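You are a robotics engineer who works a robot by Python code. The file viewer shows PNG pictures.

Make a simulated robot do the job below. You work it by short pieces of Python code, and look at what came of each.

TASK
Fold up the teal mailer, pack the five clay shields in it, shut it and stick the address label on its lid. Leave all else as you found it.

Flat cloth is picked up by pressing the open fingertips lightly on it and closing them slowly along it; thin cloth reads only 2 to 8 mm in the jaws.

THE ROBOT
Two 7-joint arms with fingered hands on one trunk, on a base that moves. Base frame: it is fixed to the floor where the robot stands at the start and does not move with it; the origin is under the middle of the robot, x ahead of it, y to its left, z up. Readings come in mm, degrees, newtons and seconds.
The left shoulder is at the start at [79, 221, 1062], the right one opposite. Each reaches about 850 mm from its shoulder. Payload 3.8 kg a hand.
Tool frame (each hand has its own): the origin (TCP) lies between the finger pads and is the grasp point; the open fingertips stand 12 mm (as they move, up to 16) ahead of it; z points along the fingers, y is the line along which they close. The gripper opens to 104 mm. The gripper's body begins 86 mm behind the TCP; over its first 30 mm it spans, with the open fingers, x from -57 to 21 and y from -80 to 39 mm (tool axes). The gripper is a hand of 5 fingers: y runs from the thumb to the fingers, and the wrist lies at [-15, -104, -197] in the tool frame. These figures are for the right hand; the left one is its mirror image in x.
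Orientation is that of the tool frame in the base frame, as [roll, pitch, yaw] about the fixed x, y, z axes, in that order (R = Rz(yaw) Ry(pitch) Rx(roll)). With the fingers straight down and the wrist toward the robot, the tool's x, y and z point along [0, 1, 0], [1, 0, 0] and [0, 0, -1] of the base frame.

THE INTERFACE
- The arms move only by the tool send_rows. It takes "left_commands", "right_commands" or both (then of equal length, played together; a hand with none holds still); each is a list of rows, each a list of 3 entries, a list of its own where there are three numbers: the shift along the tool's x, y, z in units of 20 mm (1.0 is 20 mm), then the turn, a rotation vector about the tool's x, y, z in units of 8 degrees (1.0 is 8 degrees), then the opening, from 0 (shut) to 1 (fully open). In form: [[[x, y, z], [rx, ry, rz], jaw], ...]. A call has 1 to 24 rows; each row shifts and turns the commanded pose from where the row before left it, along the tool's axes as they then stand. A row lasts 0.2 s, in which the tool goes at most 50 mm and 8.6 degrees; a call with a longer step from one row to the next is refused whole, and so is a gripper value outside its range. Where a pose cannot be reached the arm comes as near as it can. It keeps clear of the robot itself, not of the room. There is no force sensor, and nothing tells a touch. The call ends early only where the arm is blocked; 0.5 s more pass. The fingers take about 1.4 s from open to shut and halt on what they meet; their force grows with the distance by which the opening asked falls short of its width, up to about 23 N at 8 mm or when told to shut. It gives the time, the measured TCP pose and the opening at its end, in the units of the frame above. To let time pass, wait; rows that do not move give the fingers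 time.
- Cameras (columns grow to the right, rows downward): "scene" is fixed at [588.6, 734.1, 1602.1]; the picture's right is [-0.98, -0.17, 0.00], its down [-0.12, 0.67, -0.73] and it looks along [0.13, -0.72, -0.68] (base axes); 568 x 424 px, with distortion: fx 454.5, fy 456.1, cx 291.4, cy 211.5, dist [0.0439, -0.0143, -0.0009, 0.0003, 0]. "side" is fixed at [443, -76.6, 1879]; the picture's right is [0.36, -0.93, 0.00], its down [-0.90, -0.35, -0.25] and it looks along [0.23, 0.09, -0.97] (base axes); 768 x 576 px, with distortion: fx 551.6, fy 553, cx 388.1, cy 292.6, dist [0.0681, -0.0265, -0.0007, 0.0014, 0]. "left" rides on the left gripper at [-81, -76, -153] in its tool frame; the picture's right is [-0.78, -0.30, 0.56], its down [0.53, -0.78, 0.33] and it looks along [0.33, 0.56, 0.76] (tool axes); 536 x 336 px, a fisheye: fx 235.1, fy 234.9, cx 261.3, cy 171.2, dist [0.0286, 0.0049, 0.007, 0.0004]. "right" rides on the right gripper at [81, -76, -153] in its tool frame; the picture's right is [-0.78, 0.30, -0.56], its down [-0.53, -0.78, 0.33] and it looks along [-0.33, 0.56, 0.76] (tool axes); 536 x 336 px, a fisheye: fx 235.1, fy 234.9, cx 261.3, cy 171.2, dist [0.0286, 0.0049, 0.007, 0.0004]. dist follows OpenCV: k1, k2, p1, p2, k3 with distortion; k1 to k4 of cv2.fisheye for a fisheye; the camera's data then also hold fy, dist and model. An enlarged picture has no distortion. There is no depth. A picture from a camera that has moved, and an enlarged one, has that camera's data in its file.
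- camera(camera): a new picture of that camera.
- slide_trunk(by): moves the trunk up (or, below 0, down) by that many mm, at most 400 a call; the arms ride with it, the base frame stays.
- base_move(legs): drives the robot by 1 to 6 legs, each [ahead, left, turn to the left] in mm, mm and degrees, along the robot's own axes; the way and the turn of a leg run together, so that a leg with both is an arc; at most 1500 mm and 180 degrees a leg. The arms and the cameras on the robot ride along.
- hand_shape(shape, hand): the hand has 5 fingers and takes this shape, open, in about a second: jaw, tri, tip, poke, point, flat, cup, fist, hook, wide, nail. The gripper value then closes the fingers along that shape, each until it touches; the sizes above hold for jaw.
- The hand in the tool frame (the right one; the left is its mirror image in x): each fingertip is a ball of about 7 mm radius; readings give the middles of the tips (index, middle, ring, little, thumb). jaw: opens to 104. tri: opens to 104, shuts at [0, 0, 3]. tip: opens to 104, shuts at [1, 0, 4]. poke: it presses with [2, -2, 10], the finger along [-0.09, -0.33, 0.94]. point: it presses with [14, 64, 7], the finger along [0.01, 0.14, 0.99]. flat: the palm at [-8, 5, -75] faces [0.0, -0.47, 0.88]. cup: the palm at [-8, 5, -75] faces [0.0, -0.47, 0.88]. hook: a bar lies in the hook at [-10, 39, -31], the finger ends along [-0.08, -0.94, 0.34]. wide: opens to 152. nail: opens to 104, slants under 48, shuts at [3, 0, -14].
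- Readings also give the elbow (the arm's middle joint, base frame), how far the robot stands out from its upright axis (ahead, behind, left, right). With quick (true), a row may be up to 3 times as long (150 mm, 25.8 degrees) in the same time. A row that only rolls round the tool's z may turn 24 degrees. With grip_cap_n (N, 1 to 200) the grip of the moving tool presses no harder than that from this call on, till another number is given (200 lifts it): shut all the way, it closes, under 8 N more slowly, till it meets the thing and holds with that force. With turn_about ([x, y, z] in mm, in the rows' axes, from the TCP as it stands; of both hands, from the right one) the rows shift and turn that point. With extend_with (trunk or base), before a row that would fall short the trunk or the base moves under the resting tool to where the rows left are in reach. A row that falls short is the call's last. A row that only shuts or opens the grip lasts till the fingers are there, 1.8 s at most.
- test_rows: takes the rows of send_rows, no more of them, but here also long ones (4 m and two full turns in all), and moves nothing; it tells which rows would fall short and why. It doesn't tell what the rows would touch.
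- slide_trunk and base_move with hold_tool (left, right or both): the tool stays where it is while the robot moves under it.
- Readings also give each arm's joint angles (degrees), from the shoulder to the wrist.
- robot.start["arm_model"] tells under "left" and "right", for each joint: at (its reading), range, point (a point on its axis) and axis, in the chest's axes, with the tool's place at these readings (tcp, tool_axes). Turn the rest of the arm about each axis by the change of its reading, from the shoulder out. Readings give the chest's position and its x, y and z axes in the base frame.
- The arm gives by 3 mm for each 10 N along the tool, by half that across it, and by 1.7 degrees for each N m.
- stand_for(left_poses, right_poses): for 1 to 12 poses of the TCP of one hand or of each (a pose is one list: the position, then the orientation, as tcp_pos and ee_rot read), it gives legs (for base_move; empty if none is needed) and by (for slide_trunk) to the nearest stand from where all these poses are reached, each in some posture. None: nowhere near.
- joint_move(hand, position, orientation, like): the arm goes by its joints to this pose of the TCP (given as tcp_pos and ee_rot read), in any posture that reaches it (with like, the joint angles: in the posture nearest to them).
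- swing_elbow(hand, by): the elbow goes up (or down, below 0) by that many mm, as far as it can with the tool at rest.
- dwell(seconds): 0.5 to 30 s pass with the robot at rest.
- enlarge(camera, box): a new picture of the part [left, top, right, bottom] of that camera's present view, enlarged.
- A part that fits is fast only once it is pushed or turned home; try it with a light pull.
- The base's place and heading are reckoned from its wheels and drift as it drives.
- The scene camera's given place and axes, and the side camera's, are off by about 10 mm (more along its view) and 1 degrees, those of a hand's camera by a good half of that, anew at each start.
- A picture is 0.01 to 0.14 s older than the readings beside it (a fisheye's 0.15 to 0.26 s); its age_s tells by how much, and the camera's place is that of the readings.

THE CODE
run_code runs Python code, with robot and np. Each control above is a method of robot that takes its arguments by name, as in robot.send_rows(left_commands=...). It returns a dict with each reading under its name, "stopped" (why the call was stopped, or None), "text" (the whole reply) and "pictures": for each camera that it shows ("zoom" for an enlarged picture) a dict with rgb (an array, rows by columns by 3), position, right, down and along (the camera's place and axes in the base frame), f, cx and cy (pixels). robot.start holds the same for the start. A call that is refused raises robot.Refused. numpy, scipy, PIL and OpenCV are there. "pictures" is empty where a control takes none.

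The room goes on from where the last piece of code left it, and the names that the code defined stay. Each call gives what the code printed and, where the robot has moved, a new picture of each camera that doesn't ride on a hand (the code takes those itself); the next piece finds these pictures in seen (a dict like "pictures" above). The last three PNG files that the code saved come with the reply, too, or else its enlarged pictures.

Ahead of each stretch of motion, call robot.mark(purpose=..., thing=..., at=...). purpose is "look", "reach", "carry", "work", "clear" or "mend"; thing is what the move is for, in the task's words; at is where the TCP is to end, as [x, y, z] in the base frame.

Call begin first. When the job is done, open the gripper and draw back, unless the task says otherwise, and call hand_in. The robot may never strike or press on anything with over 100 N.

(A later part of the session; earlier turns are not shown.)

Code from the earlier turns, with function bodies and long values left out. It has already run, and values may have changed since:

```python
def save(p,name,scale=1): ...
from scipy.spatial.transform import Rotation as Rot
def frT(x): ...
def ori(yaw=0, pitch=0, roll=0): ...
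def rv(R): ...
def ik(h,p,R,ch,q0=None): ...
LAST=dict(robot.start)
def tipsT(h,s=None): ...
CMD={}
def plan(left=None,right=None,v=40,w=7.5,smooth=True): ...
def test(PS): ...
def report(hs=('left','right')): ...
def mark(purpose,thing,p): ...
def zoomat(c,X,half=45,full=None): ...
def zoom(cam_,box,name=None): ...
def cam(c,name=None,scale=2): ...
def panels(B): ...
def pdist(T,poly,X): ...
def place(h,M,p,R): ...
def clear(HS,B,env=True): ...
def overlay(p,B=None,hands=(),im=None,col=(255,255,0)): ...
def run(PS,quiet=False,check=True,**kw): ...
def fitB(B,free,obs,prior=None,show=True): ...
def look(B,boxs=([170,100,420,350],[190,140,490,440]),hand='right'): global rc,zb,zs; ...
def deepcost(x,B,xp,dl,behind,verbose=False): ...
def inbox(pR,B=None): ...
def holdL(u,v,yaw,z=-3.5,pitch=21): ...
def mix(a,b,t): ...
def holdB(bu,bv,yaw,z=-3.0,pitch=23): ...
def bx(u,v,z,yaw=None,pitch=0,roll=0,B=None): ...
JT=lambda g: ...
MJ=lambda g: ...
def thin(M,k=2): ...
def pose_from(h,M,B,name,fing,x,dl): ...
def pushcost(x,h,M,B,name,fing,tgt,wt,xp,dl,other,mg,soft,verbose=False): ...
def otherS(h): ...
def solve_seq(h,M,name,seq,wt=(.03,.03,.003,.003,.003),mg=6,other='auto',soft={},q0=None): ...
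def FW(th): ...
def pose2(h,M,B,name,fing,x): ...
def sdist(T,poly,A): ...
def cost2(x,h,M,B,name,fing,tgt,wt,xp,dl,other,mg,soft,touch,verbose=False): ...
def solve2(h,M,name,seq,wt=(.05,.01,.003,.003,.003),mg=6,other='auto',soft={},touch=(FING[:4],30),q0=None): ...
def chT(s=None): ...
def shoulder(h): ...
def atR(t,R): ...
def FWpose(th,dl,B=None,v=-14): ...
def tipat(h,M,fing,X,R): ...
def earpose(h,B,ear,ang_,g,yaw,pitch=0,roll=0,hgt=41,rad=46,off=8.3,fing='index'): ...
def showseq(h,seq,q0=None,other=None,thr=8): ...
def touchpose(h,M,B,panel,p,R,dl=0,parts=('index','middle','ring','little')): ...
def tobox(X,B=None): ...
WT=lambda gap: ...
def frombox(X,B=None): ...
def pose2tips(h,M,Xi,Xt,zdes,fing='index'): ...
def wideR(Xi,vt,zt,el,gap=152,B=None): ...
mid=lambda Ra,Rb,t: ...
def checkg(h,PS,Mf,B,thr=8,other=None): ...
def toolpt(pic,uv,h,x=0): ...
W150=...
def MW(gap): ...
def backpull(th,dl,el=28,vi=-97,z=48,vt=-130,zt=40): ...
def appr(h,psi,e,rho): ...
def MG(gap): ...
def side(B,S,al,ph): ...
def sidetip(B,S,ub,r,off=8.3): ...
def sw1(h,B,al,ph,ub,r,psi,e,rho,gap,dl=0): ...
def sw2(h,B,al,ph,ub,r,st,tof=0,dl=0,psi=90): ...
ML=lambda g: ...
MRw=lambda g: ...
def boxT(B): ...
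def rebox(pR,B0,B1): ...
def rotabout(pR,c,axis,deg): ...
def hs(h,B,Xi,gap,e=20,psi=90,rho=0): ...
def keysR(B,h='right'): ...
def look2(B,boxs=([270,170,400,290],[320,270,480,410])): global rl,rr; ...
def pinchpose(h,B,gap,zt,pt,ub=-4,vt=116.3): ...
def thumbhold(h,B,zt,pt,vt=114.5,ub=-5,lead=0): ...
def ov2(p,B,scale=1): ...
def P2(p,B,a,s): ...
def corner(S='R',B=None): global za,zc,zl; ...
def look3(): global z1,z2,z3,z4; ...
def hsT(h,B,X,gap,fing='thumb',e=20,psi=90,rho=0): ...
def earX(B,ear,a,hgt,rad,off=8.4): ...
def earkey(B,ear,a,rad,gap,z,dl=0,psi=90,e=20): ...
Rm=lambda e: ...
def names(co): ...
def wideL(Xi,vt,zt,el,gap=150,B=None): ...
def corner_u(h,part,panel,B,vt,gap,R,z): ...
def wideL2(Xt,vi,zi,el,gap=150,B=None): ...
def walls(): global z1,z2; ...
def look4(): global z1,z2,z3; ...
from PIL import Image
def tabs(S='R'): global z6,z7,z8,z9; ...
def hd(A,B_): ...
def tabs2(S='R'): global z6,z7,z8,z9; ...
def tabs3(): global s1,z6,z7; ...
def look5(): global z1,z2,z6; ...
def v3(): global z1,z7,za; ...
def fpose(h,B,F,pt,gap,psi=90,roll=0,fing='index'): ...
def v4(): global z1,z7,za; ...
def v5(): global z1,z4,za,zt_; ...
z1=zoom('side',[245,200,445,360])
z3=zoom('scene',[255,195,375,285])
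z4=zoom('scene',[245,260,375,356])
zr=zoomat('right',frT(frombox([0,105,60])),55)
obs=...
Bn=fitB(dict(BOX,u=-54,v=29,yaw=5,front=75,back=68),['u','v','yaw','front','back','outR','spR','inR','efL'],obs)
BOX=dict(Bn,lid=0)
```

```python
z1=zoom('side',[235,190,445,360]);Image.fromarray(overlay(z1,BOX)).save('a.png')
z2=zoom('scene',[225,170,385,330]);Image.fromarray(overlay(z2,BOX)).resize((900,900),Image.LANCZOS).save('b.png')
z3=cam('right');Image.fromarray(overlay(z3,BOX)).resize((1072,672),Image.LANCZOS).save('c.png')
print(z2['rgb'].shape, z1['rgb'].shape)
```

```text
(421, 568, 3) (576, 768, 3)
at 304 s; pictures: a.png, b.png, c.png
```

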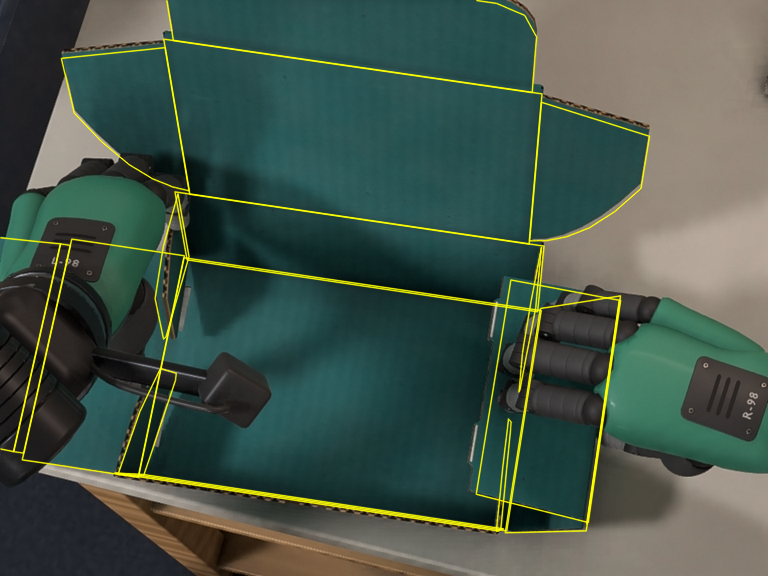

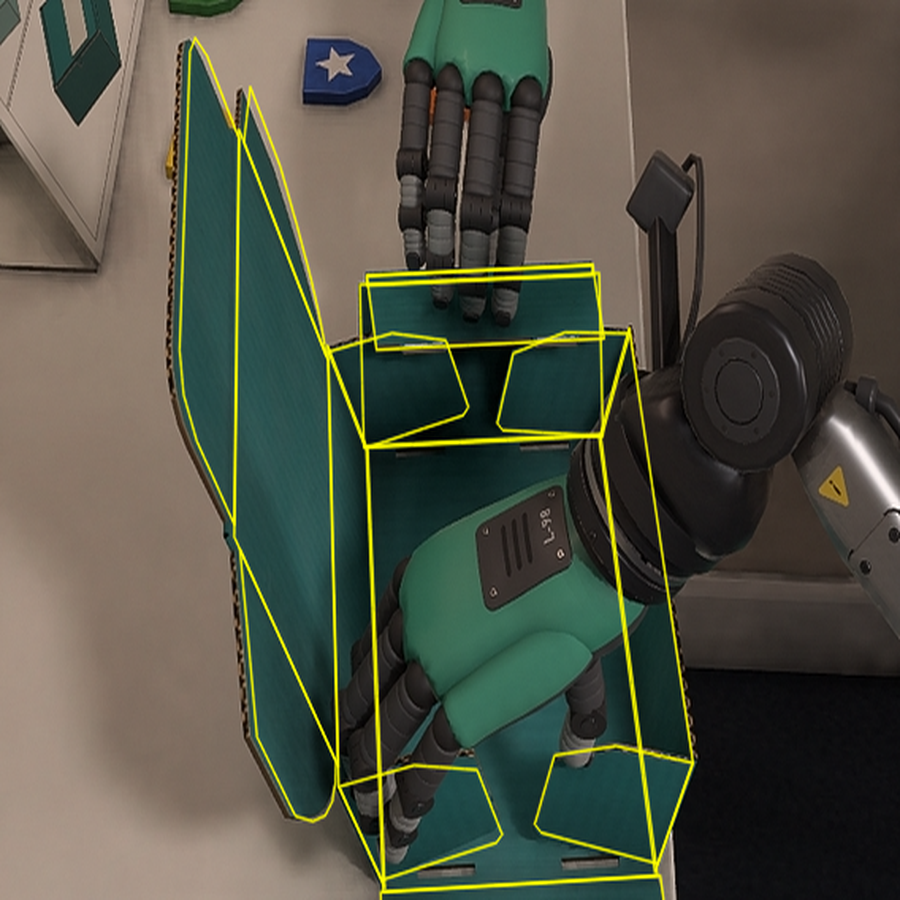

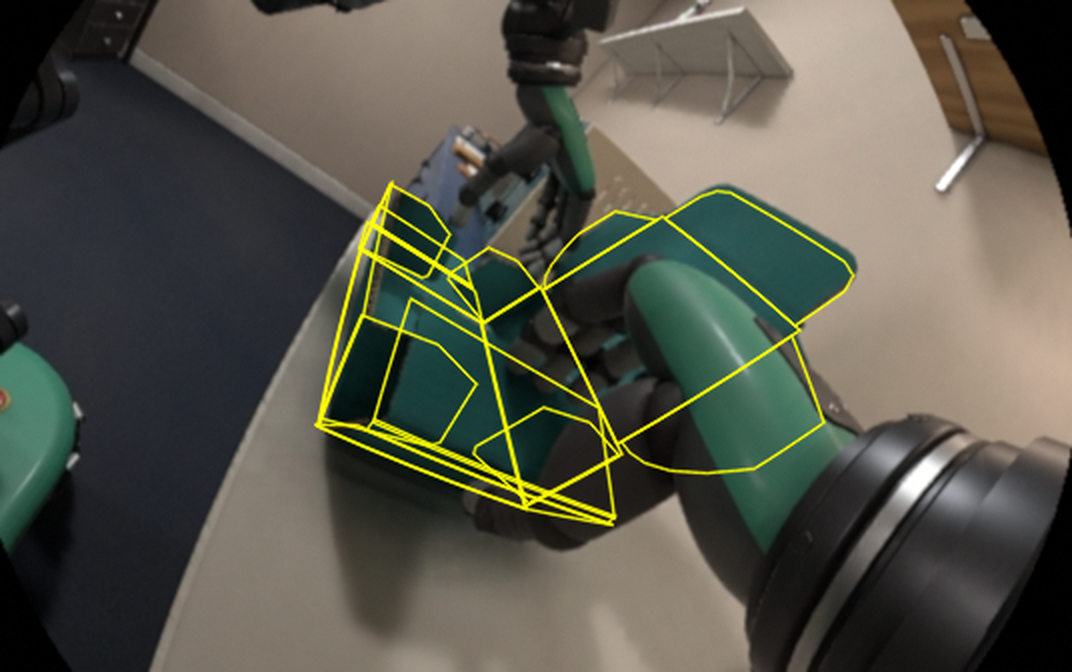

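```python
B0=dict(BOX)
# box after it is squared about the right pinch
c0=frombox([-66.7,45,0],B0)
B1=dict(B0,yaw=0.,front=88.5,back=72);B1['u']=c0[0]+66.7+2;B1['v']=c0[1]-45
print(B1['u'],B1['v'])
for pt in (-10,-15,-20,-24,-28):
    out=[]
    for fa in np.arange(76,93,0.5):
        Bx=dict(B1,front=fa);X=frombox([-66.7-19/np.tan(np.radians(fa)),45,20],Bx);R=ori(0,pt)
        HS=place('right',MG(2.5),X,R);T_,poly=panels(Bx)['front']
        d=(pdist(T_,poly,HS['thumb'][:-5,:3])-HS['thumb'][:-5,3]).min();out.append((fa,d))
    print(pt,[ (fa,round(d,1)) for fa,d in out if fa in(78,80,82,84,86,88,90)])
print('right')
seq=[(frombox([-50,-110,125],B0),ori(65,22),MG(40),B0),(frombox([-70,-20,135],B0),ori(25,0),MG(34),B0),(frombox([-78,45,100],B0),ori(B0['yaw'],-10),MG(30),B0),(frombox([-76,45,60],B0),ori(B0['yaw'],-10),MG(30),B0),(frombox([-72,45,20],B0),ori(B0['yaw'],-10),MG(30),B0),(frombox([-67.2,45,20],B1),ori(0,-24),MG(2.5),B1)]
showseq('right',seq)
HR=place('right',MG(2.5),*seq[-1][:2])
print('left')
B2=dict(B1,back=88.5)
def Lg(Xi,vt,zt,el,B,gap=152): return wideL(Xi,vt,zt,el,gap,B)
seq=[(CMD['left'][0]+[0,0,45],CMD['left'][1],MG(70),B0),
 Lg([100,150,58],160,52,30,B1)+(MG(152),B1),Lg([99,100,54],124,48,21,B1)+(MG(152),B1),Lg([80,100,54],122,48,21,B1)+(MG(152),B2),Lg([80,100,54],100,48,21,B1)+(MG(152),B2)]
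showseq('left',seq,other=HR)
for s_ in seq[1:]: print({k:tobox(v[-1,:3],B1).round(1).tolist() for k,v in place('left',s_[2],s_[0],s_[1]).items() if k in('index','middle','ring','little','thumb')})
print(W150)
```

```text
-57.668179004387795 23.52088072607188
-10 [(np.float64(78.0), np.float64(4.3)), (np.float64(80.0), np.float64(5.8)), (np.float64(82.0), np.float64(7.5)), (np.float64(84.0), np.float64(9.1)), (np.float64(86.0), np.float64(10.7)), (np.float64(88.0), np.float64(12.4)), (np.float64(90.0), np.float64(14.0))]
-15 [(np.float64(78.0), np.float64(0.4)), (np.float64(80.0), np.float64(1.9)), (np.float64(82.0), np.float64(3.4)), (np.float64(84.0), np.float64(5.0)), (np.float64(86.0), np.float64(6.6)), (np.float64(88.0), np.float64(8.3)), (np.float64(90.0), np.float64(9.9))]
-20 [(np.float64(78.0), np.float64(-3.3)), (np.float64(80.0), np.float64(-1.9)), (np.float64(82.0), np.float64(-0.5)), (np.float64(84.0), np.float64(1.0)), (np.float64(86.0), np.float64(2.6)), (np.float64(88.0), np.float64(4.2)), (np.float64(90.0), np.float64(5.8))]
-24 [(np.float64(78.0), np.float64(-6.5)), (np.float64(80.0), np.float64(-5.0)), (np.float64(82.0), np.float64(-3.4)), (np.float64(84.0), np.float64(-2.0)), (np.float64(86.0), np.float64(-0.5)), (np.float64(88.0), np.float64(1.0)), (np.float64(90.0), np.float64(2.6))]
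-28 [(np.float64(78.0), np.float64(-9.1)), (np.float64(80.0), np.float64(-8.0)), (np.float64(82.0), np.float64(-6.6)), (np.float64(84.0), np.float64(-5.0)), (np.float64(86.0), np.float64(-3.4)), (np.float64(88.0), np.float64(-2.0)), (np.float64(90.0), np.float64(-0.6))]
right
[-95. -84. 125.] [ 28.  40. -22. 105.  83. -61. -41.] e 0 d 425 oth None {}
[-124.    3.  135.] [ 66.  37. -68. 116.  43. -77.  47.] e 0 d 380 oth None {}
[-138.   67.  100.] [ 85.  21. -91. 102.  53. -81.  79.] e 0 d 437 oth None {}
[-136.   68.   60.] [ 78.  20. -90.  99.  46. -80.  78.] e 0 d 447 oth None {}
[-132.   68.   20.] [ 70.  19. -87.  95.  39. -79.  74.] e 0 d 462 oth None {'middle/base': 2.9, 'index/base': 3.1, 'middle/table': 4.9, 'index/table': 5.1, 'ring/base': 6.7}
[-125.   69.   20.] [ 76.  14. -89.  81.  59. -79.  70.] e 0 d 509 oth None {'middle/front': -2.6, 'index/front': -2.6, 'ring/front': 0.0, 'thumb/front': 1.1, 'middle/base': 3.7, 'index/base': 3.7, 'middle/table': 5.7, 'index/table': 5.7, 'ring/base': 6.9, 'little/front': 7.3}
left
[-43. 135. 115.] [ 59.  35. -59. 104.  28. -86.  62.] e 0 d 429 oth -38 {}
[-41. 168.  45.] [ 22.  32. -17.  83.  90. -47.   6.] e 0 d 504 oth 63 {}
[-42. 124.  43.] [ 23.  19. -10.  75.  91. -56.  -2.] e 0 d 529 oth 51 {'index/wingL': -0.3, 'index/back': 1.5, 'index/ebL': 2.2, 'index/lid': 6.4, 'little/table': 6.7}
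[-61. 122.  43.] [ 18.  20.  -8.  81.  89. -55.   0.] e 0 d 511 oth 47 {'index/back': 0.5, 'index/ebL': 1.2, 'index/wingL': 3.1, 'middle/back': 4.6, 'middle/ebL': 5.2, 'little/table': 6.6, 'little/outL': 6.6, 'index/lid': 7.9}
[-61. 111.  43.] [ 14.  20. -10.  88.  85. -45.   8.] e 0 d 489 oth 28 {'thumb/front': -4.4, 'thumb/efL': -3.6, 'index/back': -0.9, 'index/ebL': -0.2, 'index/wingL': 2.5, 'middle/back': 3.4, 'middle/ebL': 4.0, 'little/outL': 4.8, 'little/table': 6.4, 'ring/back': 6.5, 'ring/ebL': 7.2, 'index/lid': 7.3}
{'index': [[100.0, 150.0, 58.0]], 'middle': [[100.3, 157.7, 41.8]], 'ring': [[100.8, 168.7, 29.1]], 'little': [[93.6, 192.4, 23.6]], 'thumb': [[-67.0, 160.0, 52.0]]}
{'index': [[99.0, 100.0, 54.0]], 'middle': [[99.7, 105.1, 36.9]], 'ring': [[100.8, 114.0, 22.6]], 'little': [[95.5, 137.2, 13.7]], 'thumb': [[-66.6, 124.0, 48.0]]}
{'index': [[80.0, 100.0, 54.0]], 'middle': [[80.6, 105.1, 36.9]], 'ring': [[81.6, 114.0, 22.6]], 'little': [[76.1, 137.2, 13.6]], 'thumb': [[-85.9, 122.0, 48.0]]}
{'index': [[80.0, 100.0, 54.0]], 'middle': [[79.9, 105.0, 36.8]], 'ring': [[79.7, 113.9, 22.5]], 'little': [[71.2, 136.0, 13.4]], 'thumb': [[-87.3, 100.0, 48.0]]}
{'index': [(12, 26, -82, 10), (10, 64, -50, 9.5), (8, 76, -29, 8.5), (6.2, 82, -13.2, 7.3)], 'middle': [(-10, 28, -84, 10), (-11, 70, -54, 9.5), (-11.5, 80, -29, 8.5), (-11.6, 82, -11.8, 7.3)], 'ring': [(-30, 24, -85, 10), (-29, 64, -54, 9.5), (-28.5, 76, -31, 8.5), (-28.2, 82, -15, 7.3)], 'little': [(-47, 12, -88, 10), (-46, 48, -63, 9), (-45, 63, -46, 8), (-44.6, 74, -32.6, 7)], 'thumb': [(4, -22, -92, 15), (2, -44, -58, 12), (1, -65, -27, 9.5), (-0.3, -83.3, -13, 7.5)]}
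at 304 s; pictures: none, as the robot has not moved
```

```python
VP=35
c0=frombox([-66.7,VP,0],B0)
B1=dict(B0,yaw=0.,front=88.5,back=72);B1['u']=c0[0]+66.7+2;B1['v']=c0[1]-VP;B2=dict(B1,back=88.5)
print(B1['u'],B1['v'])
pinR=(frombox([-67.2,VP,20],B1),ori(0,-24));HR=place('right',MG(2.5),*pinR)
def fine(M,n=4):
    o={}
    for k,v in M.items():
        if k in('index','middle','ring','little','thumb'):
            t=np.linspace(0,len(v)-1,(len(v)-1)*n+1);o[k]=np.stack([np.interp(t,np.arange(len(v)),v[:,i]) for i in range(4)],-1)
        else:o[k]=v
    return o
def topL(B,gap,el,vt,dz=0,vi=100,zi=52,di=0):
    M=fine(MG(gap));ui,zt=78.,72.
    for it in range(12):
        p,R=wideL([ui,vi,zi],vt,zt,el,gap,B);HS=place('left',M,p,R);c=clear({k:HS[k] for k in('index','middle','thumb')},B,False)
        ui-=min(c['index','back'],c['middle','back'])-di;zt-=(c['thumb','front']-dz)*0.9
    return p,R,M,B
for gap in (134,138,142,146):
  for el in (25,32,40):
    s_=topL(B2,gap,el,90);HS=place('left',s_[2],s_[0],s_[1])
    print(gap,el,{k:tobox(v[-1,:3],B1).round(1).tolist()[0] for k,v in HS.items() if k in('index','thumb')},end=' ')
    showseq('left',[s_],q0=[18,20,-8,81,89,-55,0],other=HR,thr=6)
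```

```text
-56.7472580906735 23.563375784035266
134 25 {'index': [79.7, 100.0, 52.0], 'thumb': [-67.4, 90.0, 75.9]} [-51. 114.  59.] [ 19.  28. -18.  93.  71. -46.  37.] e 0 d 471 oth 27 {'thumb/front': -0.0, 'middle/back': 0.0, 'index/back': 0.5, 'middle/ebL': 0.5, 'index/ebL': 1.1, 'index/wingL': 1.2, 'ring/back': 3.5, 'ring/ebL': 4.2, 'thumb/efL': 4.4}
134 32 {'index': [79.4, 100.0, 52.0], 'thumb': [-67.7, 90.0, 75.9]} [-51. 115.  58.] [ 21.  30. -21.  95.  64. -48.  42.] e 0 d 464 oth 16 {'index/wingL': -3.1, 'middle/back': -0.0, 'thumb/front': 0.0, 'index/back': 0.1, 'middle/ebL': 0.6, 'index/ebL': 0.8, 'thumb/efL': 5.7}
134 40 {'index': [79.5, 100.0, 52.0], 'thumb': [-67.6, 90.0, 75.9]} [-51. 116.  58.] [ 25.  33. -26.  97.  57. -52.  48.] e 0 d 457 oth 8 {'index/wingL': -8.7, 'thumb/front': -0.0, 'index/back': 0.0, 'index/ebL': 0.6, 'middle/back': 0.9, 'middle/ebL': 1.6}
138 25 {'index': [79.6, 100.0, 52.0], 'thumb': [-71.6, 90.0, 75.5]} [-53. 113.  58.] [ 18.  28. -18.  93.  71. -45.  36.] e 0 d 470 oth 25 {'thumb/front': -0.0, 'middle/back': -0.0, 'index/back': 0.0, 'middle/ebL': 0.5, 'index/ebL': 0.7, 'index/wingL': 0.8, 'ring/back': 3.4, 'thumb/efL': 3.9, 'ring/ebL': 4.1}
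138 32 {'index': [79.7, 100.0, 52.0], 'thumb': [-71.5, 90.0, 75.4]} [-53. 114.  57.] [ 21.  30. -21.  95.  64. -48.  42.] e 0 d 463 oth 13 {'index/wingL': -3.3, 'thumb/front': -0.0, 'index/back': 0.0, 'middle/back': 0.4, 'index/ebL': 0.7, 'middle/ebL': 1.0, 'thumb/efL': 5.2}
138 40 {'index': [80.0, 100.0, 52.0], 'thumb': [-71.2, 90.0, 75.5]} [-53. 115.  57.] [ 25.  32. -25.  97.  57. -52.  47.] e 0 d 456 oth 5 {'index/wingL': -8.7, 'thumb/front': -0.0, 'index/back': 0.0, 'index/ebL': 0.7, 'middle/back': 1.4, 'middle/ebL': 2.1}
142 25 {'index': [79.9, 100.0, 52.0], 'thumb': [-75.5, 90.0, 75.0]} [-55. 111.  57.] [ 18.  27. -18.  93.  71. -45.  36.] e 0 d 469 oth 23 {'index/back': -0.0, 'thumb/front': 0.0, 'middle/back': 0.4, 'index/wingL': 0.5, 'index/ebL': 0.7, 'middle/ebL': 1.0, 'thumb/efL': 3.2, 'ring/back': 3.5, 'ring/ebL': 4.2}
142 32 {'index': [80.1, 100.0, 52.0], 'thumb': [-75.3, 90.0, 74.5]} [-54. 112.  56.] [ 20.  30. -21.  96.  64. -47.  41.] e 0 d 462 oth 10 {'index/wingL': -3.4, 'index/back': -0.0, 'thumb/front': -0.0, 'index/ebL': 0.7, 'middle/back': 1.0, 'middle/ebL': 1.6, 'thumb/efL': 4.2}
142 40 {'index': [80.6, 100.0, 52.0], 'thumb': [-74.9, 90.0, 74.2]} [-54. 113.  55.] [ 24.  32. -25.  97.  57. -51.  47.] e 0 d 455 oth 1 {'index/wingL': -8.5, 'thumb/front': -0.0, 'index/back': -0.0, 'index/ebL': 0.7, 'middle/back': 2.1, 'middle/ebL': 2.8, 'thumb/efL': 5.4}
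146 25 {'index': [80.3, 100.0, 52.0], 'thumb': [-79.2, 90.0, 74.6]} [-56. 110.  56.] [ 17.  27. -18.  94.  71. -45.  35.] e 0 d 468 oth 21 {'index/back': -0.0, 'thumb/front': 0.0, 'index/wingL': 0.2, 'index/ebL': 0.7, 'middle/back': 0.9, 'middle/ebL': 1.4, 'thumb/efL': 2.7, 'ring/back': 3.7, 'ring/ebL': 4.4}
146 32 {'index': [80.6, 100.0, 52.0], 'thumb': [-79.0, 90.0, 73.9]} [-56. 111.  54.] [ 20.  30. -21.  96.  64. -47.  41.] e 0 d 461 oth 8 {'index/wingL': -3.6, 'index/back': -0.0, 'thumb/front': 0.0, 'index/ebL': 0.7, 'middle/back': 1.6, 'middle/ebL': 2.2, 'thumb/efL': 3.5}
146 40 {'index': [81.3, 100.0, 52.0], 'thumb': [-78.3, 90.0, 73.3]} [-56. 112.  53.] [ 24.  32. -25.  98.  57. -51.  46.] e 0 d 454 oth -3 {'index/wingL': -8.5, 'index/back': -0.0, 'thumb/front': 0.0, 'index/ebL': 0.7, 'middle/back': 2.9, 'middle/ebL': 3.6, 'thumb/efL': 4.5}
at 304 s; pictures: none, as the robot has not moved
```

```python
GL=142
gL=topL(B2,GL,21,91,0,100,51)
Xi=place('left',gL[2],gL[0],gL[1])['index'][-1,:3]
up=lambda pR,d,X=None:rotabout(pR,Xi if X is None else X,[0,1,0],np.degrees(d/155))
gUp=up(gL[:2],12)
print(tobox(place('left',gL[2],*gUp)['thumb'][-1,:3],B1))
preL=(gUp[0]+[21,48,4],gUp[1]);inL=(gUp[0]+[21,0,0],gUp[1])
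pl,Rl=CMD['left']
kl=[(pl+[0,0,32],Rl,66/152,22),(pl+[-12,45,52],mid(Rl,preL[1],.3),90/152),(preL[0]+[-12,12,32],mid(Rl,preL[1],.75),125/152),(preL[0],preL[1],GL/152)]
y0=B0['yaw']
kr=[(frombox([-10,-136,108],B0),ori(72,26),44/152),(frombox([-55,-60,130],B0),ori(36,4),36/152),(frombox([-79,VP-12,112],B0),ori(y0+6,-9),30/152),(frombox([-78,VP,82],B0),ori(y0,-10),30/152,25),(frombox([-72.5,VP,21],B0),ori(y0,-10),28/152,25)]
print(tobox(CMD['right'][0],B0))
PS=plan(left=kl,right=kr)
checkg('left',PS,MRw,B0);checkg('right',PS,MRw,B0)
print([round(hd(place('left',MRw(a[2]),a[0],a[1]),place('right',MRw(b[2]),b[0],b[1]))) for a,b in zip(PS['left'],PS['right'])])
test(PS)
showseq('left',[preL+(gL[2],dict(B1,front=80)),inL+(gL[2],B1),gUp+(gL[2],B2),gL],q0=[18,20,-8,81,89,-55,0],other=HR)
```

```text
[[-73.2  91.   87.3]]
[[  -6.3 -133.9   71.6]]
left 16 rows {'index/wingL': (-2.7, 11), 'index/ebL': (2.2, 0), 'middle/ebL': (5.8, 0)}
right 16 rows {'thumb/inR': (2.3, 0), 'thumb/spR': (2.3, 0), 'middle/base': (4.1, 15), 'index/base': (4.2, 15), 'middle/table': (6.1, 15), 'index/table': (6.2, 15), 'thumb/outR': (7.2, 0), 'middle/front': (7.8, 15), 'ring/base': (7.9, 15), 'index/front': (7.9, 15)}
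[134, 133, 142, 161, 177, 184, 180, 164, 145, 121, 100, 87, 81, 78, 76, 75]
left 16 rows: every row is in reach
left fingertips at the last pose, as now bent (base frame): [[691.0, 246.0, 861.0], [682.0, 251.0, 847.0], [677.0, 259.0, 834.0], [673.0, 276.0, 823.0], [602.0, 233.0, 880.0]]
right 16 rows: every row is in reach
right fingertips at the last pose, as now bent (base frame): [[592.0, 142.0, 811.0], [595.0, 125.0, 811.0], [600.0, 109.0, 815.0], [608.0, 95.0, 826.0], [531.0, 122.0, 823.0]]
[-33. 159.  67.] [ 22.  27. -12.  85.  80. -53.  31.] e 0 d 497 oth 80 {}
[-33. 111.  63.] [ 23.  26. -19.  87.  76. -48.  37.] e 0 d 492 oth 34 {'index/wingL': -0.3, 'index/back': 3.6, 'index/ebL': 4.2, 'little/table': 7.9}
[-54. 111.  63.] [ 19.  29. -19.  92.  76. -46.  39.] e 0 d 474 oth 33 {'middle/back': -1.2, 'middle/ebL': -0.7, 'index/back': 0.4, 'ring/back': 0.4, 'index/ebL': 1.1, 'ring/ebL': 1.1, 'index/wingL': 2.7, 'little/outL': 5.9, 'little/table': 7.9}
[-55. 111.  57.] [ 17.  28. -18.  92.  78. -43.  32.] e 0 d 475 oth 32 {'thumb/front': -0.0, 'middle/back': -0.0, 'index/back': 0.0, 'middle/ebL': 0.6, 'index/ebL': 0.7, 'ring/back': 1.6, 'ring/ebL': 2.3, 'thumb/efL': 2.5, 'index/wingL': 3.3, 'little/outL': 4.4, 'little/table': 6.4}
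at 304 s; pictures: scene, side
```

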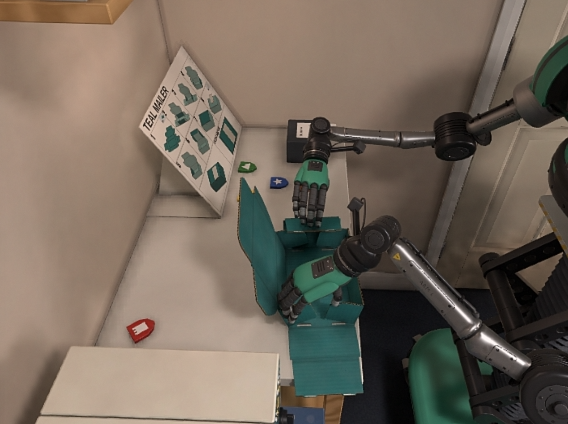

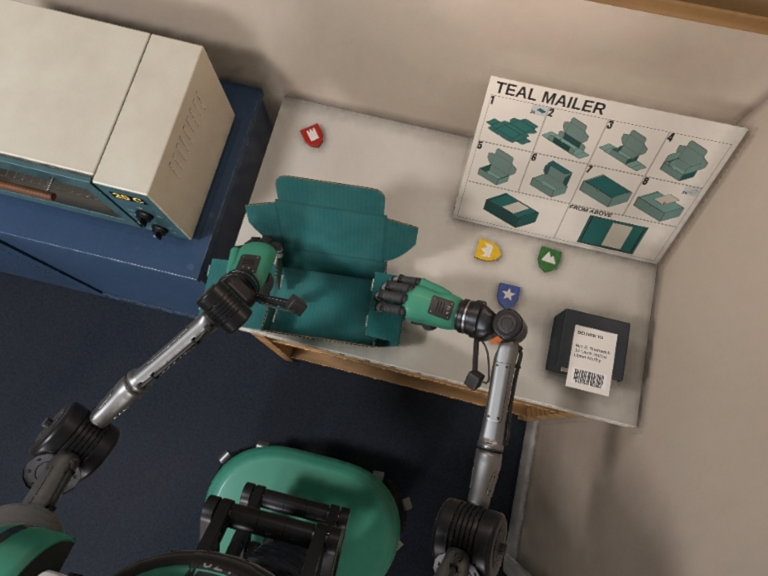

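```python
preL=(gUp[0]+[18,58,2],gUp[1])
kl=[(pl+[0,0,30],Rl,66/152,22),(pl+[-16,45,40],mid(Rl,preL[1],.35),90/152),(preL[0]+[-20,12,18],mid(Rl,preL[1],.78),125/152),(preL[0],preL[1],GL/152)]
kr2=kr[:4]
PS=plan(left=kl,right=kr2)
for bk in (72,78,83): checkg('left',PS,MRw,dict(B0,back=bk))
checkg('right',PS,MRw,B0)
print([round(hd(place('left',MRw(a[2]),a[0],a[1]),place('right',MRw(b[2]),b[0],b[1]))) for a,b in zip(PS['left'],PS['right'])])
```

```text
left 14 rows {'index/ebL': (4.3, 0), 'middle/ebL': (7.4, 0)}
left 14 rows {'middle/wingL': (0.8, 0), 'index/ebL': (6.3, 0), 'index/wingL': (7.9, 0), 'index/lid': (7.9, 0)}
left 14 rows {'middle/wingL': (-9.9, 0), 'ring/wingL': (-1.9, 0), 'index/lid': (-1.5, 0), 'index/wingL': (-1.5, 0), 'index/ebL': (7.4, 0)}
right 14 rows {'thumb/spR': (1.9, 0), 'thumb/inR': (1.9, 0), 'thumb/outR': (6.8, 0)}
[136, 135, 152, 175, 193, 200, 190, 175, 160, 141, 122, 107, 94, 90]
at 304 s; pictures: none, as the robot has not moved
```

```python
kl[0]=(pl+[-4,2,30],Rl,66/152,22)
kr2[0]=(frombox([-10,-141,106],B0),ori(74,28),48/152)
PS=plan(left=kl,right=kr2);checkg('right',PS,MRw,B0)
mark('reach','front and back walls of the mailer',kr2[-1][0])
run(PS)
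z1=zoom('side',[235,190,445,360]);Image.fromarray(overlay(z1,BOX)).save('a.png')
z2=zoom('scene',[225,180,385,299]);Image.fromarray(overlay(z2,BOX)).resize((1136,842),Image.LANCZOS).save('b.png')
z3=cam('left');Image.fromarray(overlay(z3,BOX)).resize((1072,672),Image.LANCZOS).save('c.png')
```

```text
right 14 rows {'thumb/spR': (5.0, 0), 'thumb/inR': (5.0, 0)}
left tcp [-34.9 169.4  67.6] err [1.1 0.  2.6] rot err [ 0.1  0.  -0. ] gap 143.0 q [ 20.  15.   3.  86.  68. -66.  27.] elbow [-461.  322.  123.]
   tips [[41.5, 182.4, 56.6], [37.7, 187.6, 40.4], [33.7, 196.2, 26.3], [25.4, 220.8, 19.9], [-110.4, 173.9, 92.9]]
right tcp [-136.    54.9   79.9] err [ 0.7 -2.7 -2.1] rot err [-0.1  0.1 -0.3] gap 30.6 q [ 46.  12. -53. 103.  19. -99.  51.] elbow [-360. -230.  175.]
   tips [[-114.8, 62.3, 71.6], [-113.6, 46.2, 72.1], [-111.3, 28.7, 75.8], [-106.5, 14.8, 87.7], [-159.6, 53.1, 80.6]]
at 307 s; pictures: scene, side, a.png, b.png, c.png
```

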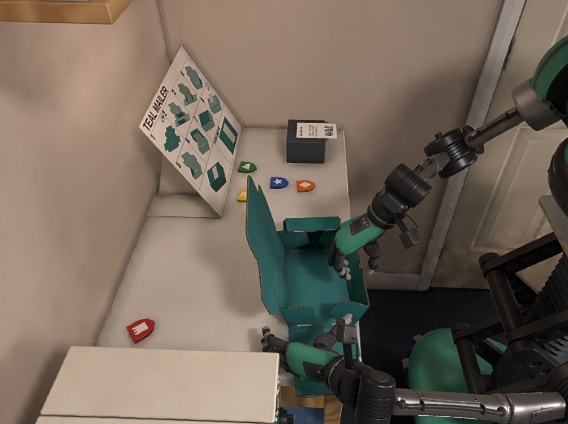

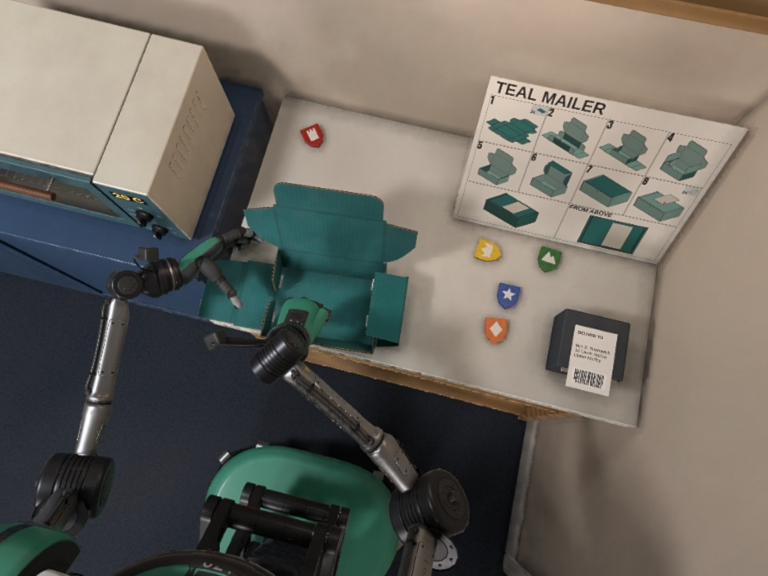

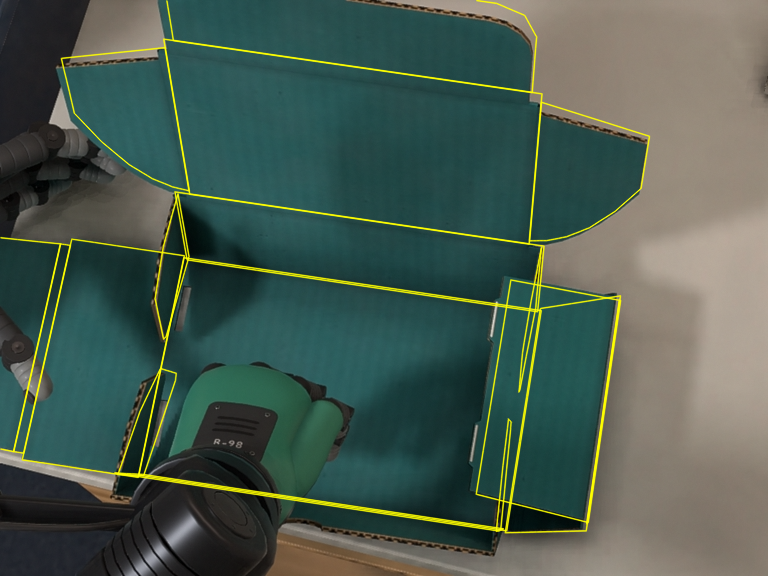

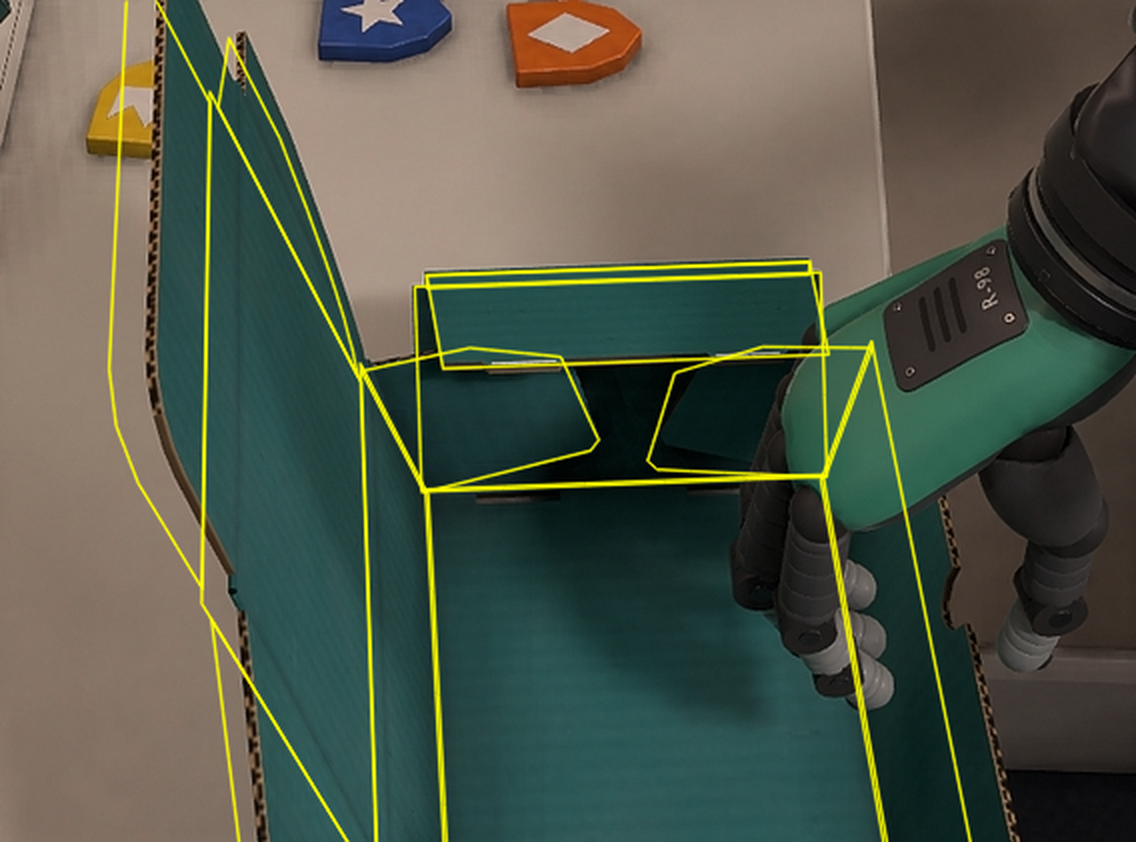

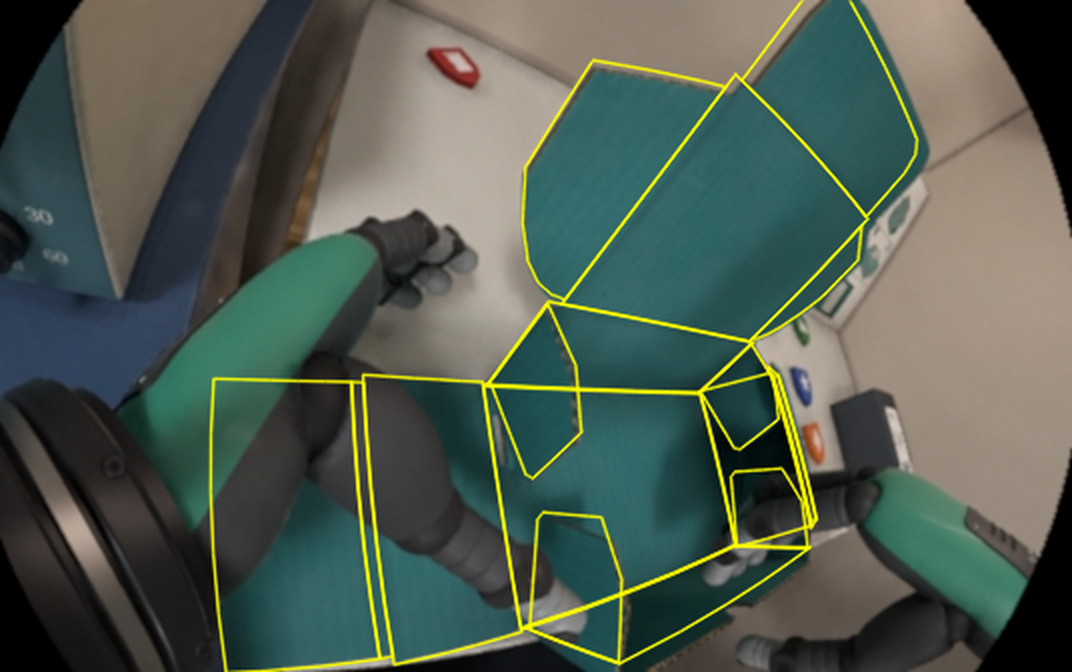

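```python
BOX=fitB(BOX,['front','back','lid'],[(z1,'front',-133.2,-106,495,554),(z1,'front',-133.2,106,113,497),(z1,'back',133.5,106,178,193),(z1,'back',133.5,-106,543,246),(z1,'lid',263.5,97.5,159,50),(z1,'lid',263.5,-97.5,540,104)])
print([j['range'] for j in robot.start['arm_model']['right']['joints']] if 'joints' in robot.start['arm_model']['right'] else robot.start['arm_model']['right'])
z3=zoomat('right',frT(frombox([-80,35,50])),75);Image.fromarray(overlay(z3,BOX)).resize((800,800),Image.LANCZOS).save('c.png')
Image.fromarray(overlay(z1,BOX)).save('a.png')
print(tobox(tipsT('right')).round(1))
```

```text
{'front': 69.4, 'back': 72.8, 'lid': 1.8} res [-0.1  0.3 -1.3 -0.4 -2.2 -0.5  0.2  0.2  0.4 -0.2 -0.3  0.3]
{'at': [3.88, 118.29, 31.31, 106.26, 103.91, -66.86, 31.69], 'range': [[-66.0, 170.0], [-23.0, 147.0], [-147.0, 147.0], [2.0, 144.0], [-164.0, 164.0], [-115.0, 115.0], [-172.0, 172.0]], 'point': [[39.7, -152.1, 0.2], [39.7, -221.1, 0.2], [36.9, -298.3, 41.6], [54.6, -471.0, 153.5], [144.2, -443.3, 209.1], [322.0, -335.6, 289.8], [364.8, -335.6, 255.2]], 'axis': [[0.0, -1.0, 0.0], [-0.9977, 0.0, -0.0679], [-0.0322, -0.8806, 0.4728], [-0.5695, 0.4049, 0.7153], [0.7975, 0.483, 0.3616], [0.3301, -0.851, 0.4085], [0.7778, 0.0, -0.6285]], 'slides': [False, False, False, False, False, False, False], 'tcp': [471.3, -320.6, 123.8], 'tool_axes': [[0.0001, 1.0, 0.0001], [0.97, -0.0001, 0.2429], [0.2429, 0.0001, -0.97]]}
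[[ -55.7   37.8   71.6]
 [ -56.    21.6   72.1]
 [ -55.3    4.    75.8]
 [ -51.9  -10.3   87.7]
 [-101.2   32.7   80.6]]
at 307 s; pictures: c.png, a.png
```

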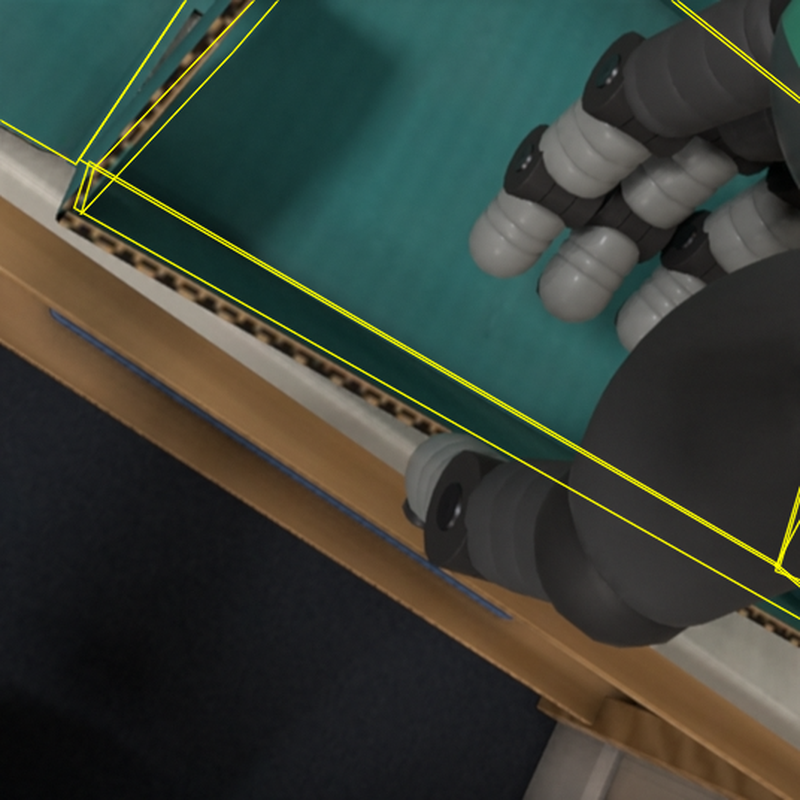

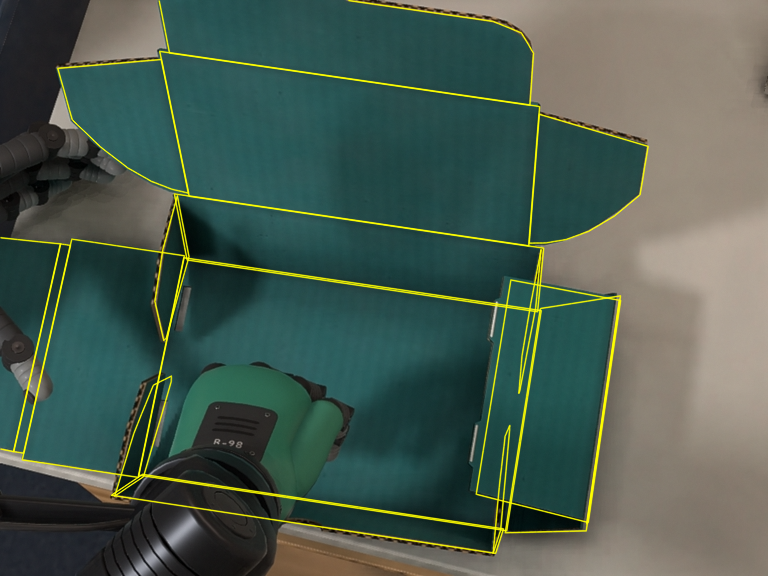

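```python
BOX['front']=68.;B0=dict(BOX)
kr=[(frombox([-87,VP+1,62],B0),ori(y0,-5),30/152,22),(frombox([-81,VP+1,40],B0),ori(y0,-1),28/152,22),(frombox([-74.3,VP+1,20],B0),ori(y0,0),22/152,22)]
PS=plan(right=kr);checkg('right',PS,MRw,B0);test(PS)
full=PS['right']+[(kr[-1][0],kr[-1][1],0.)]
for t in np.linspace(0,1,5)[1:]: full.append((kr[-1][0]*(1-t)+pinR[0]*t,mid(kr[-1][1],pinR[1],t),0.))
test({'right':full})
```

```text
right 3 rows {'thumb/front': (5.7, 2), 'middle/base': (6.7, 2), 'index/base': (6.8, 2), 'middle/front': (7.0, 2), 'index/front': (7.0, 2)}
right 3 rows: every row is in reach
right fingertips at the last pose, as now bent (base frame): [[582.0, 141.0, 815.0], [586.0, 124.0, 815.0], [589.0, 107.0, 819.0], [594.0, 94.0, 831.0], [539.0, 125.0, 816.0]]
right 8 rows: every row is in reach
right fingertips at the last pose, as now bent (base frame): [[589.0, 139.0, 806.0], [591.0, 122.0, 806.0], [594.0, 105.0, 810.0], [603.0, 92.0, 820.0], [548.0, 128.0, 826.0]]
at 307 s; pictures: scene, side
```

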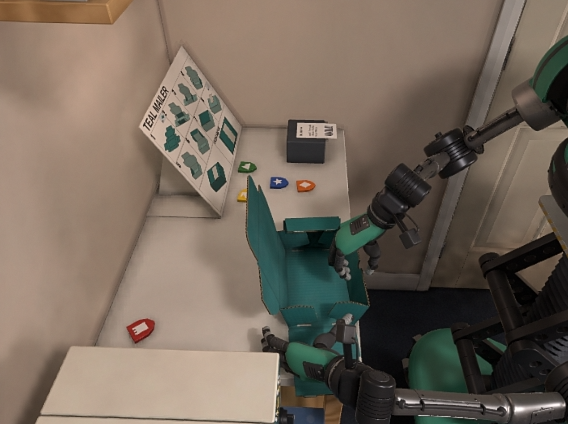

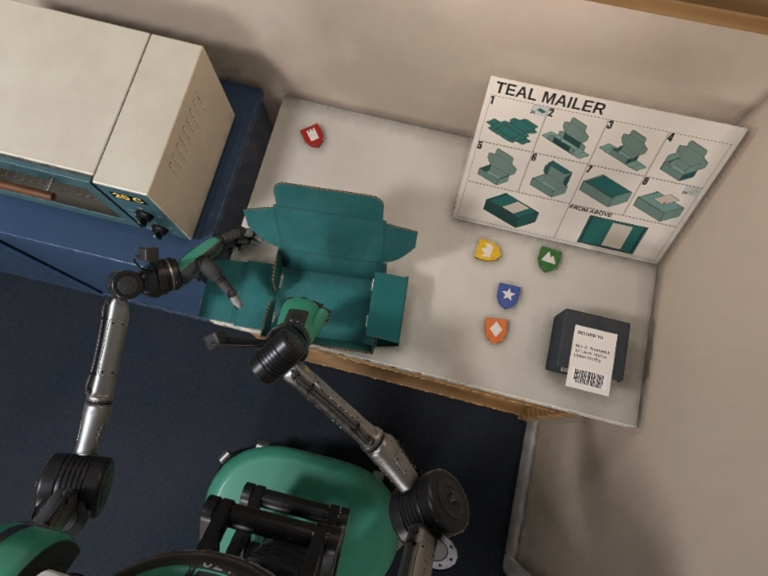

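```python
mark('reach','front wall of the mailer',kr[-1][0])
PS['right'].append((kr[-1][0],kr[-1][1],0.))
run(PS,grip_cap_n=200)
pinR=(pinR[0]+[0,1,0.5],ori(0,-20))
mark('work','front wall of the mailer',pinR[0])
run(plan(right=[(pinR[0],pinR[1],0.)],w=5))
z1=zoom('side',[235,190,445,360]);Image.fromarray(overlay(z1,B1)).save('a.png')
z2=zoom('scene',[235,200,395,319]);Image.fromarray(overlay(z2,B1)).resize((1136,842),Image.LANCZOS).save('b.png')
z3=cam('left');Image.fromarray(overlay(z3,B1)).resize((1072,672),Image.LANCZOS).save('c.png')
```

```text
right tcp [-134.8   59.4   18. ] err [-1.7  0.6 -2. ] rot err [-0.   0.  -0.2] gap 2.6 q [ 39.  16. -60. 104.   6. -86.  57.] elbow [-388. -251.  152.]
   tips [[-127.9, 66.4, 13.4], [-125.7, 49.1, 14.9], [-126.3, 32.9, 17.9], [-125.3, 18.5, 30.1], [-140.3, 60.3, 16.1]]
right tcp [-123.8   58.5   20.4] err [ 0.1 -1.1 -0.1] rot err [ 0.  -0.2  0.2] gap 2.5 q [ 45.   6. -52.  87.  21. -96.  51.] elbow [-360. -205.  172.]
   tips [[-118.3, 64.8, 13.5], [-117.2, 47.4, 14.7], [-118.0, 31.3, 18.2], [-114.1, 16.9, 29.8], [-129.6, 59.7, 20.4]]
at 312 s; pictures: scene, side, a.png, b.png, c.png
```

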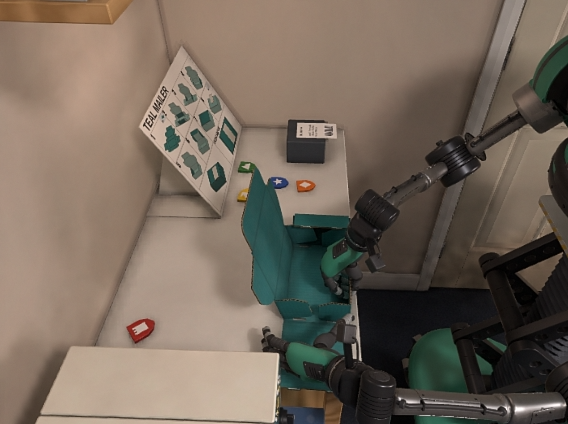

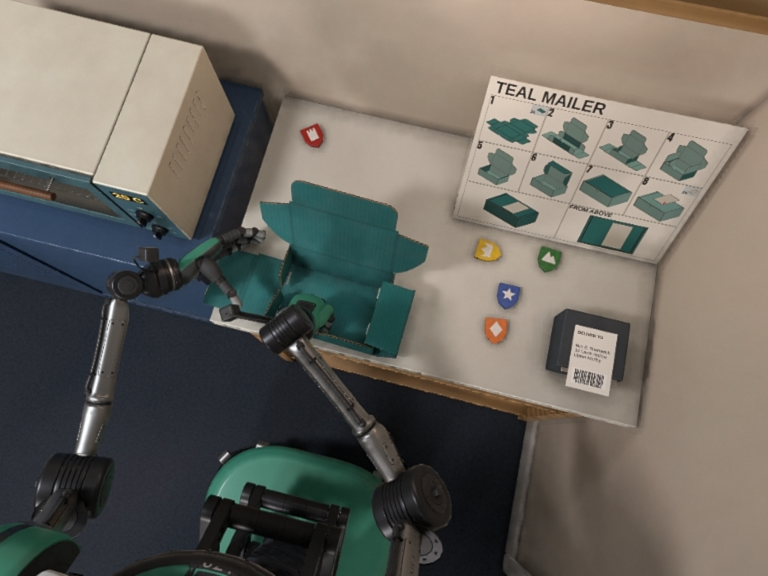

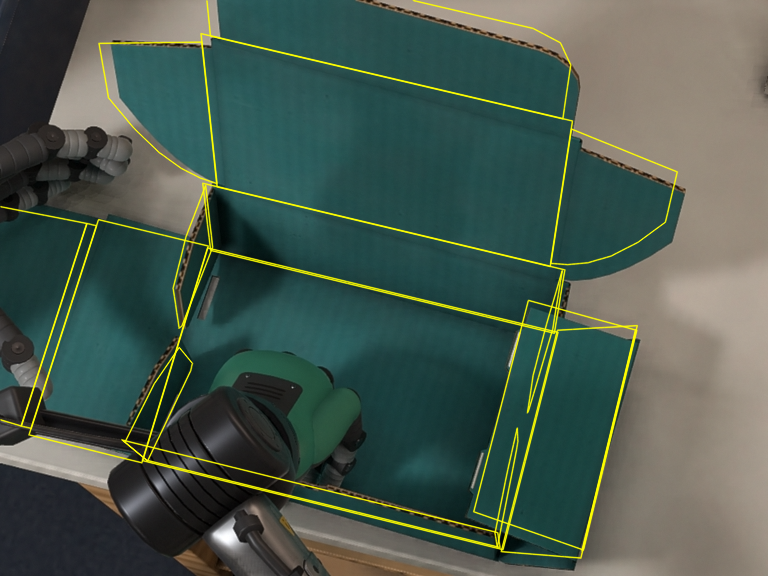

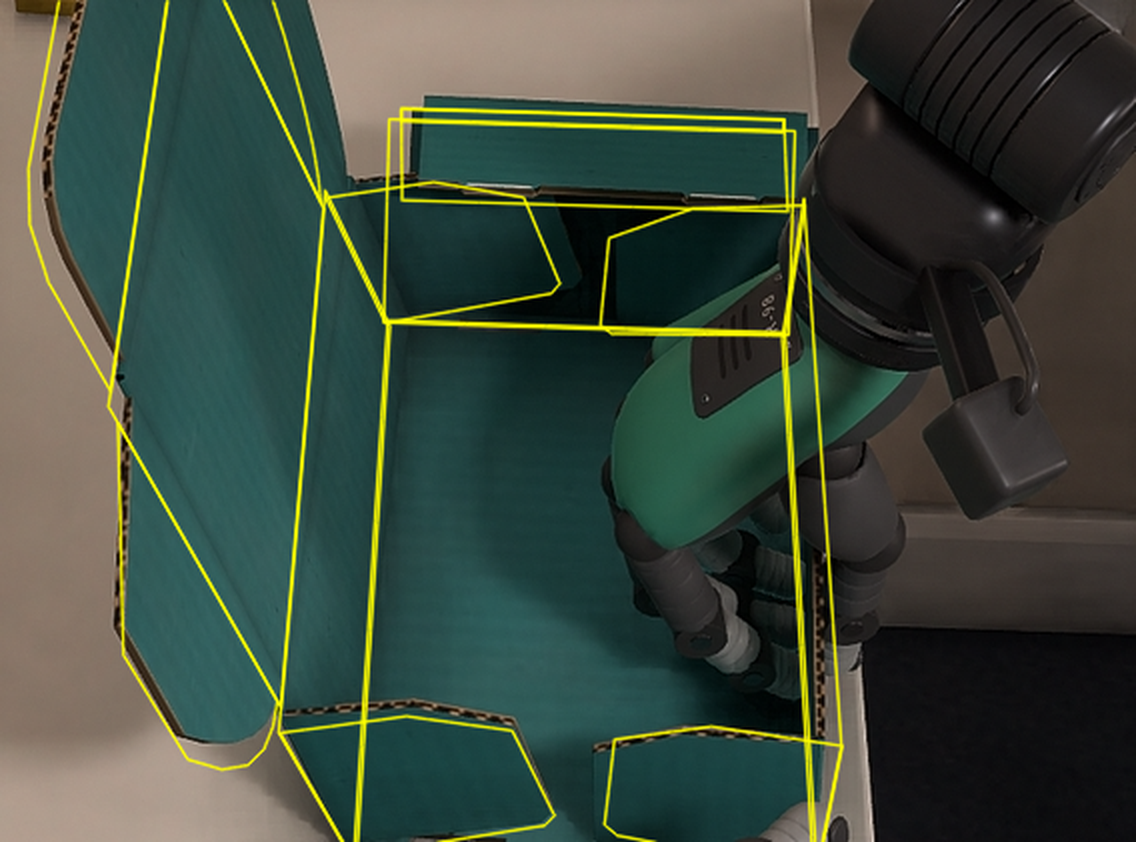

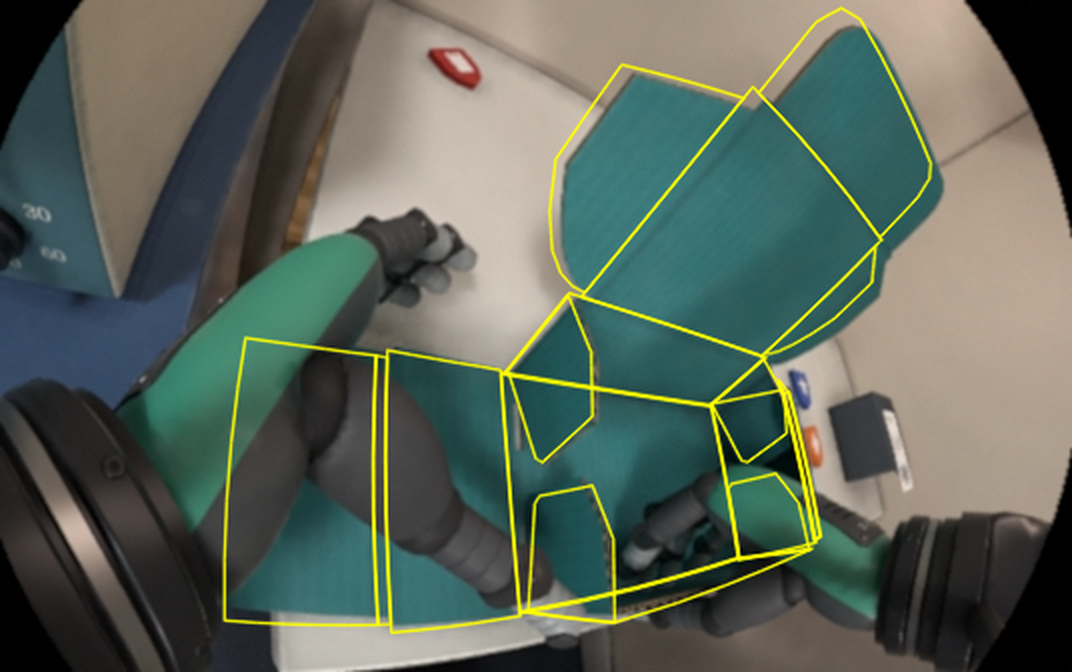

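```python
save(z1,'a.png');save(z2,'b.png',2)
z4=zoom('scene',[255,290,385,386]);save(z4,'c.png',2)
```

```text
at 312 s; pictures: a.png, b.png, c.png
```

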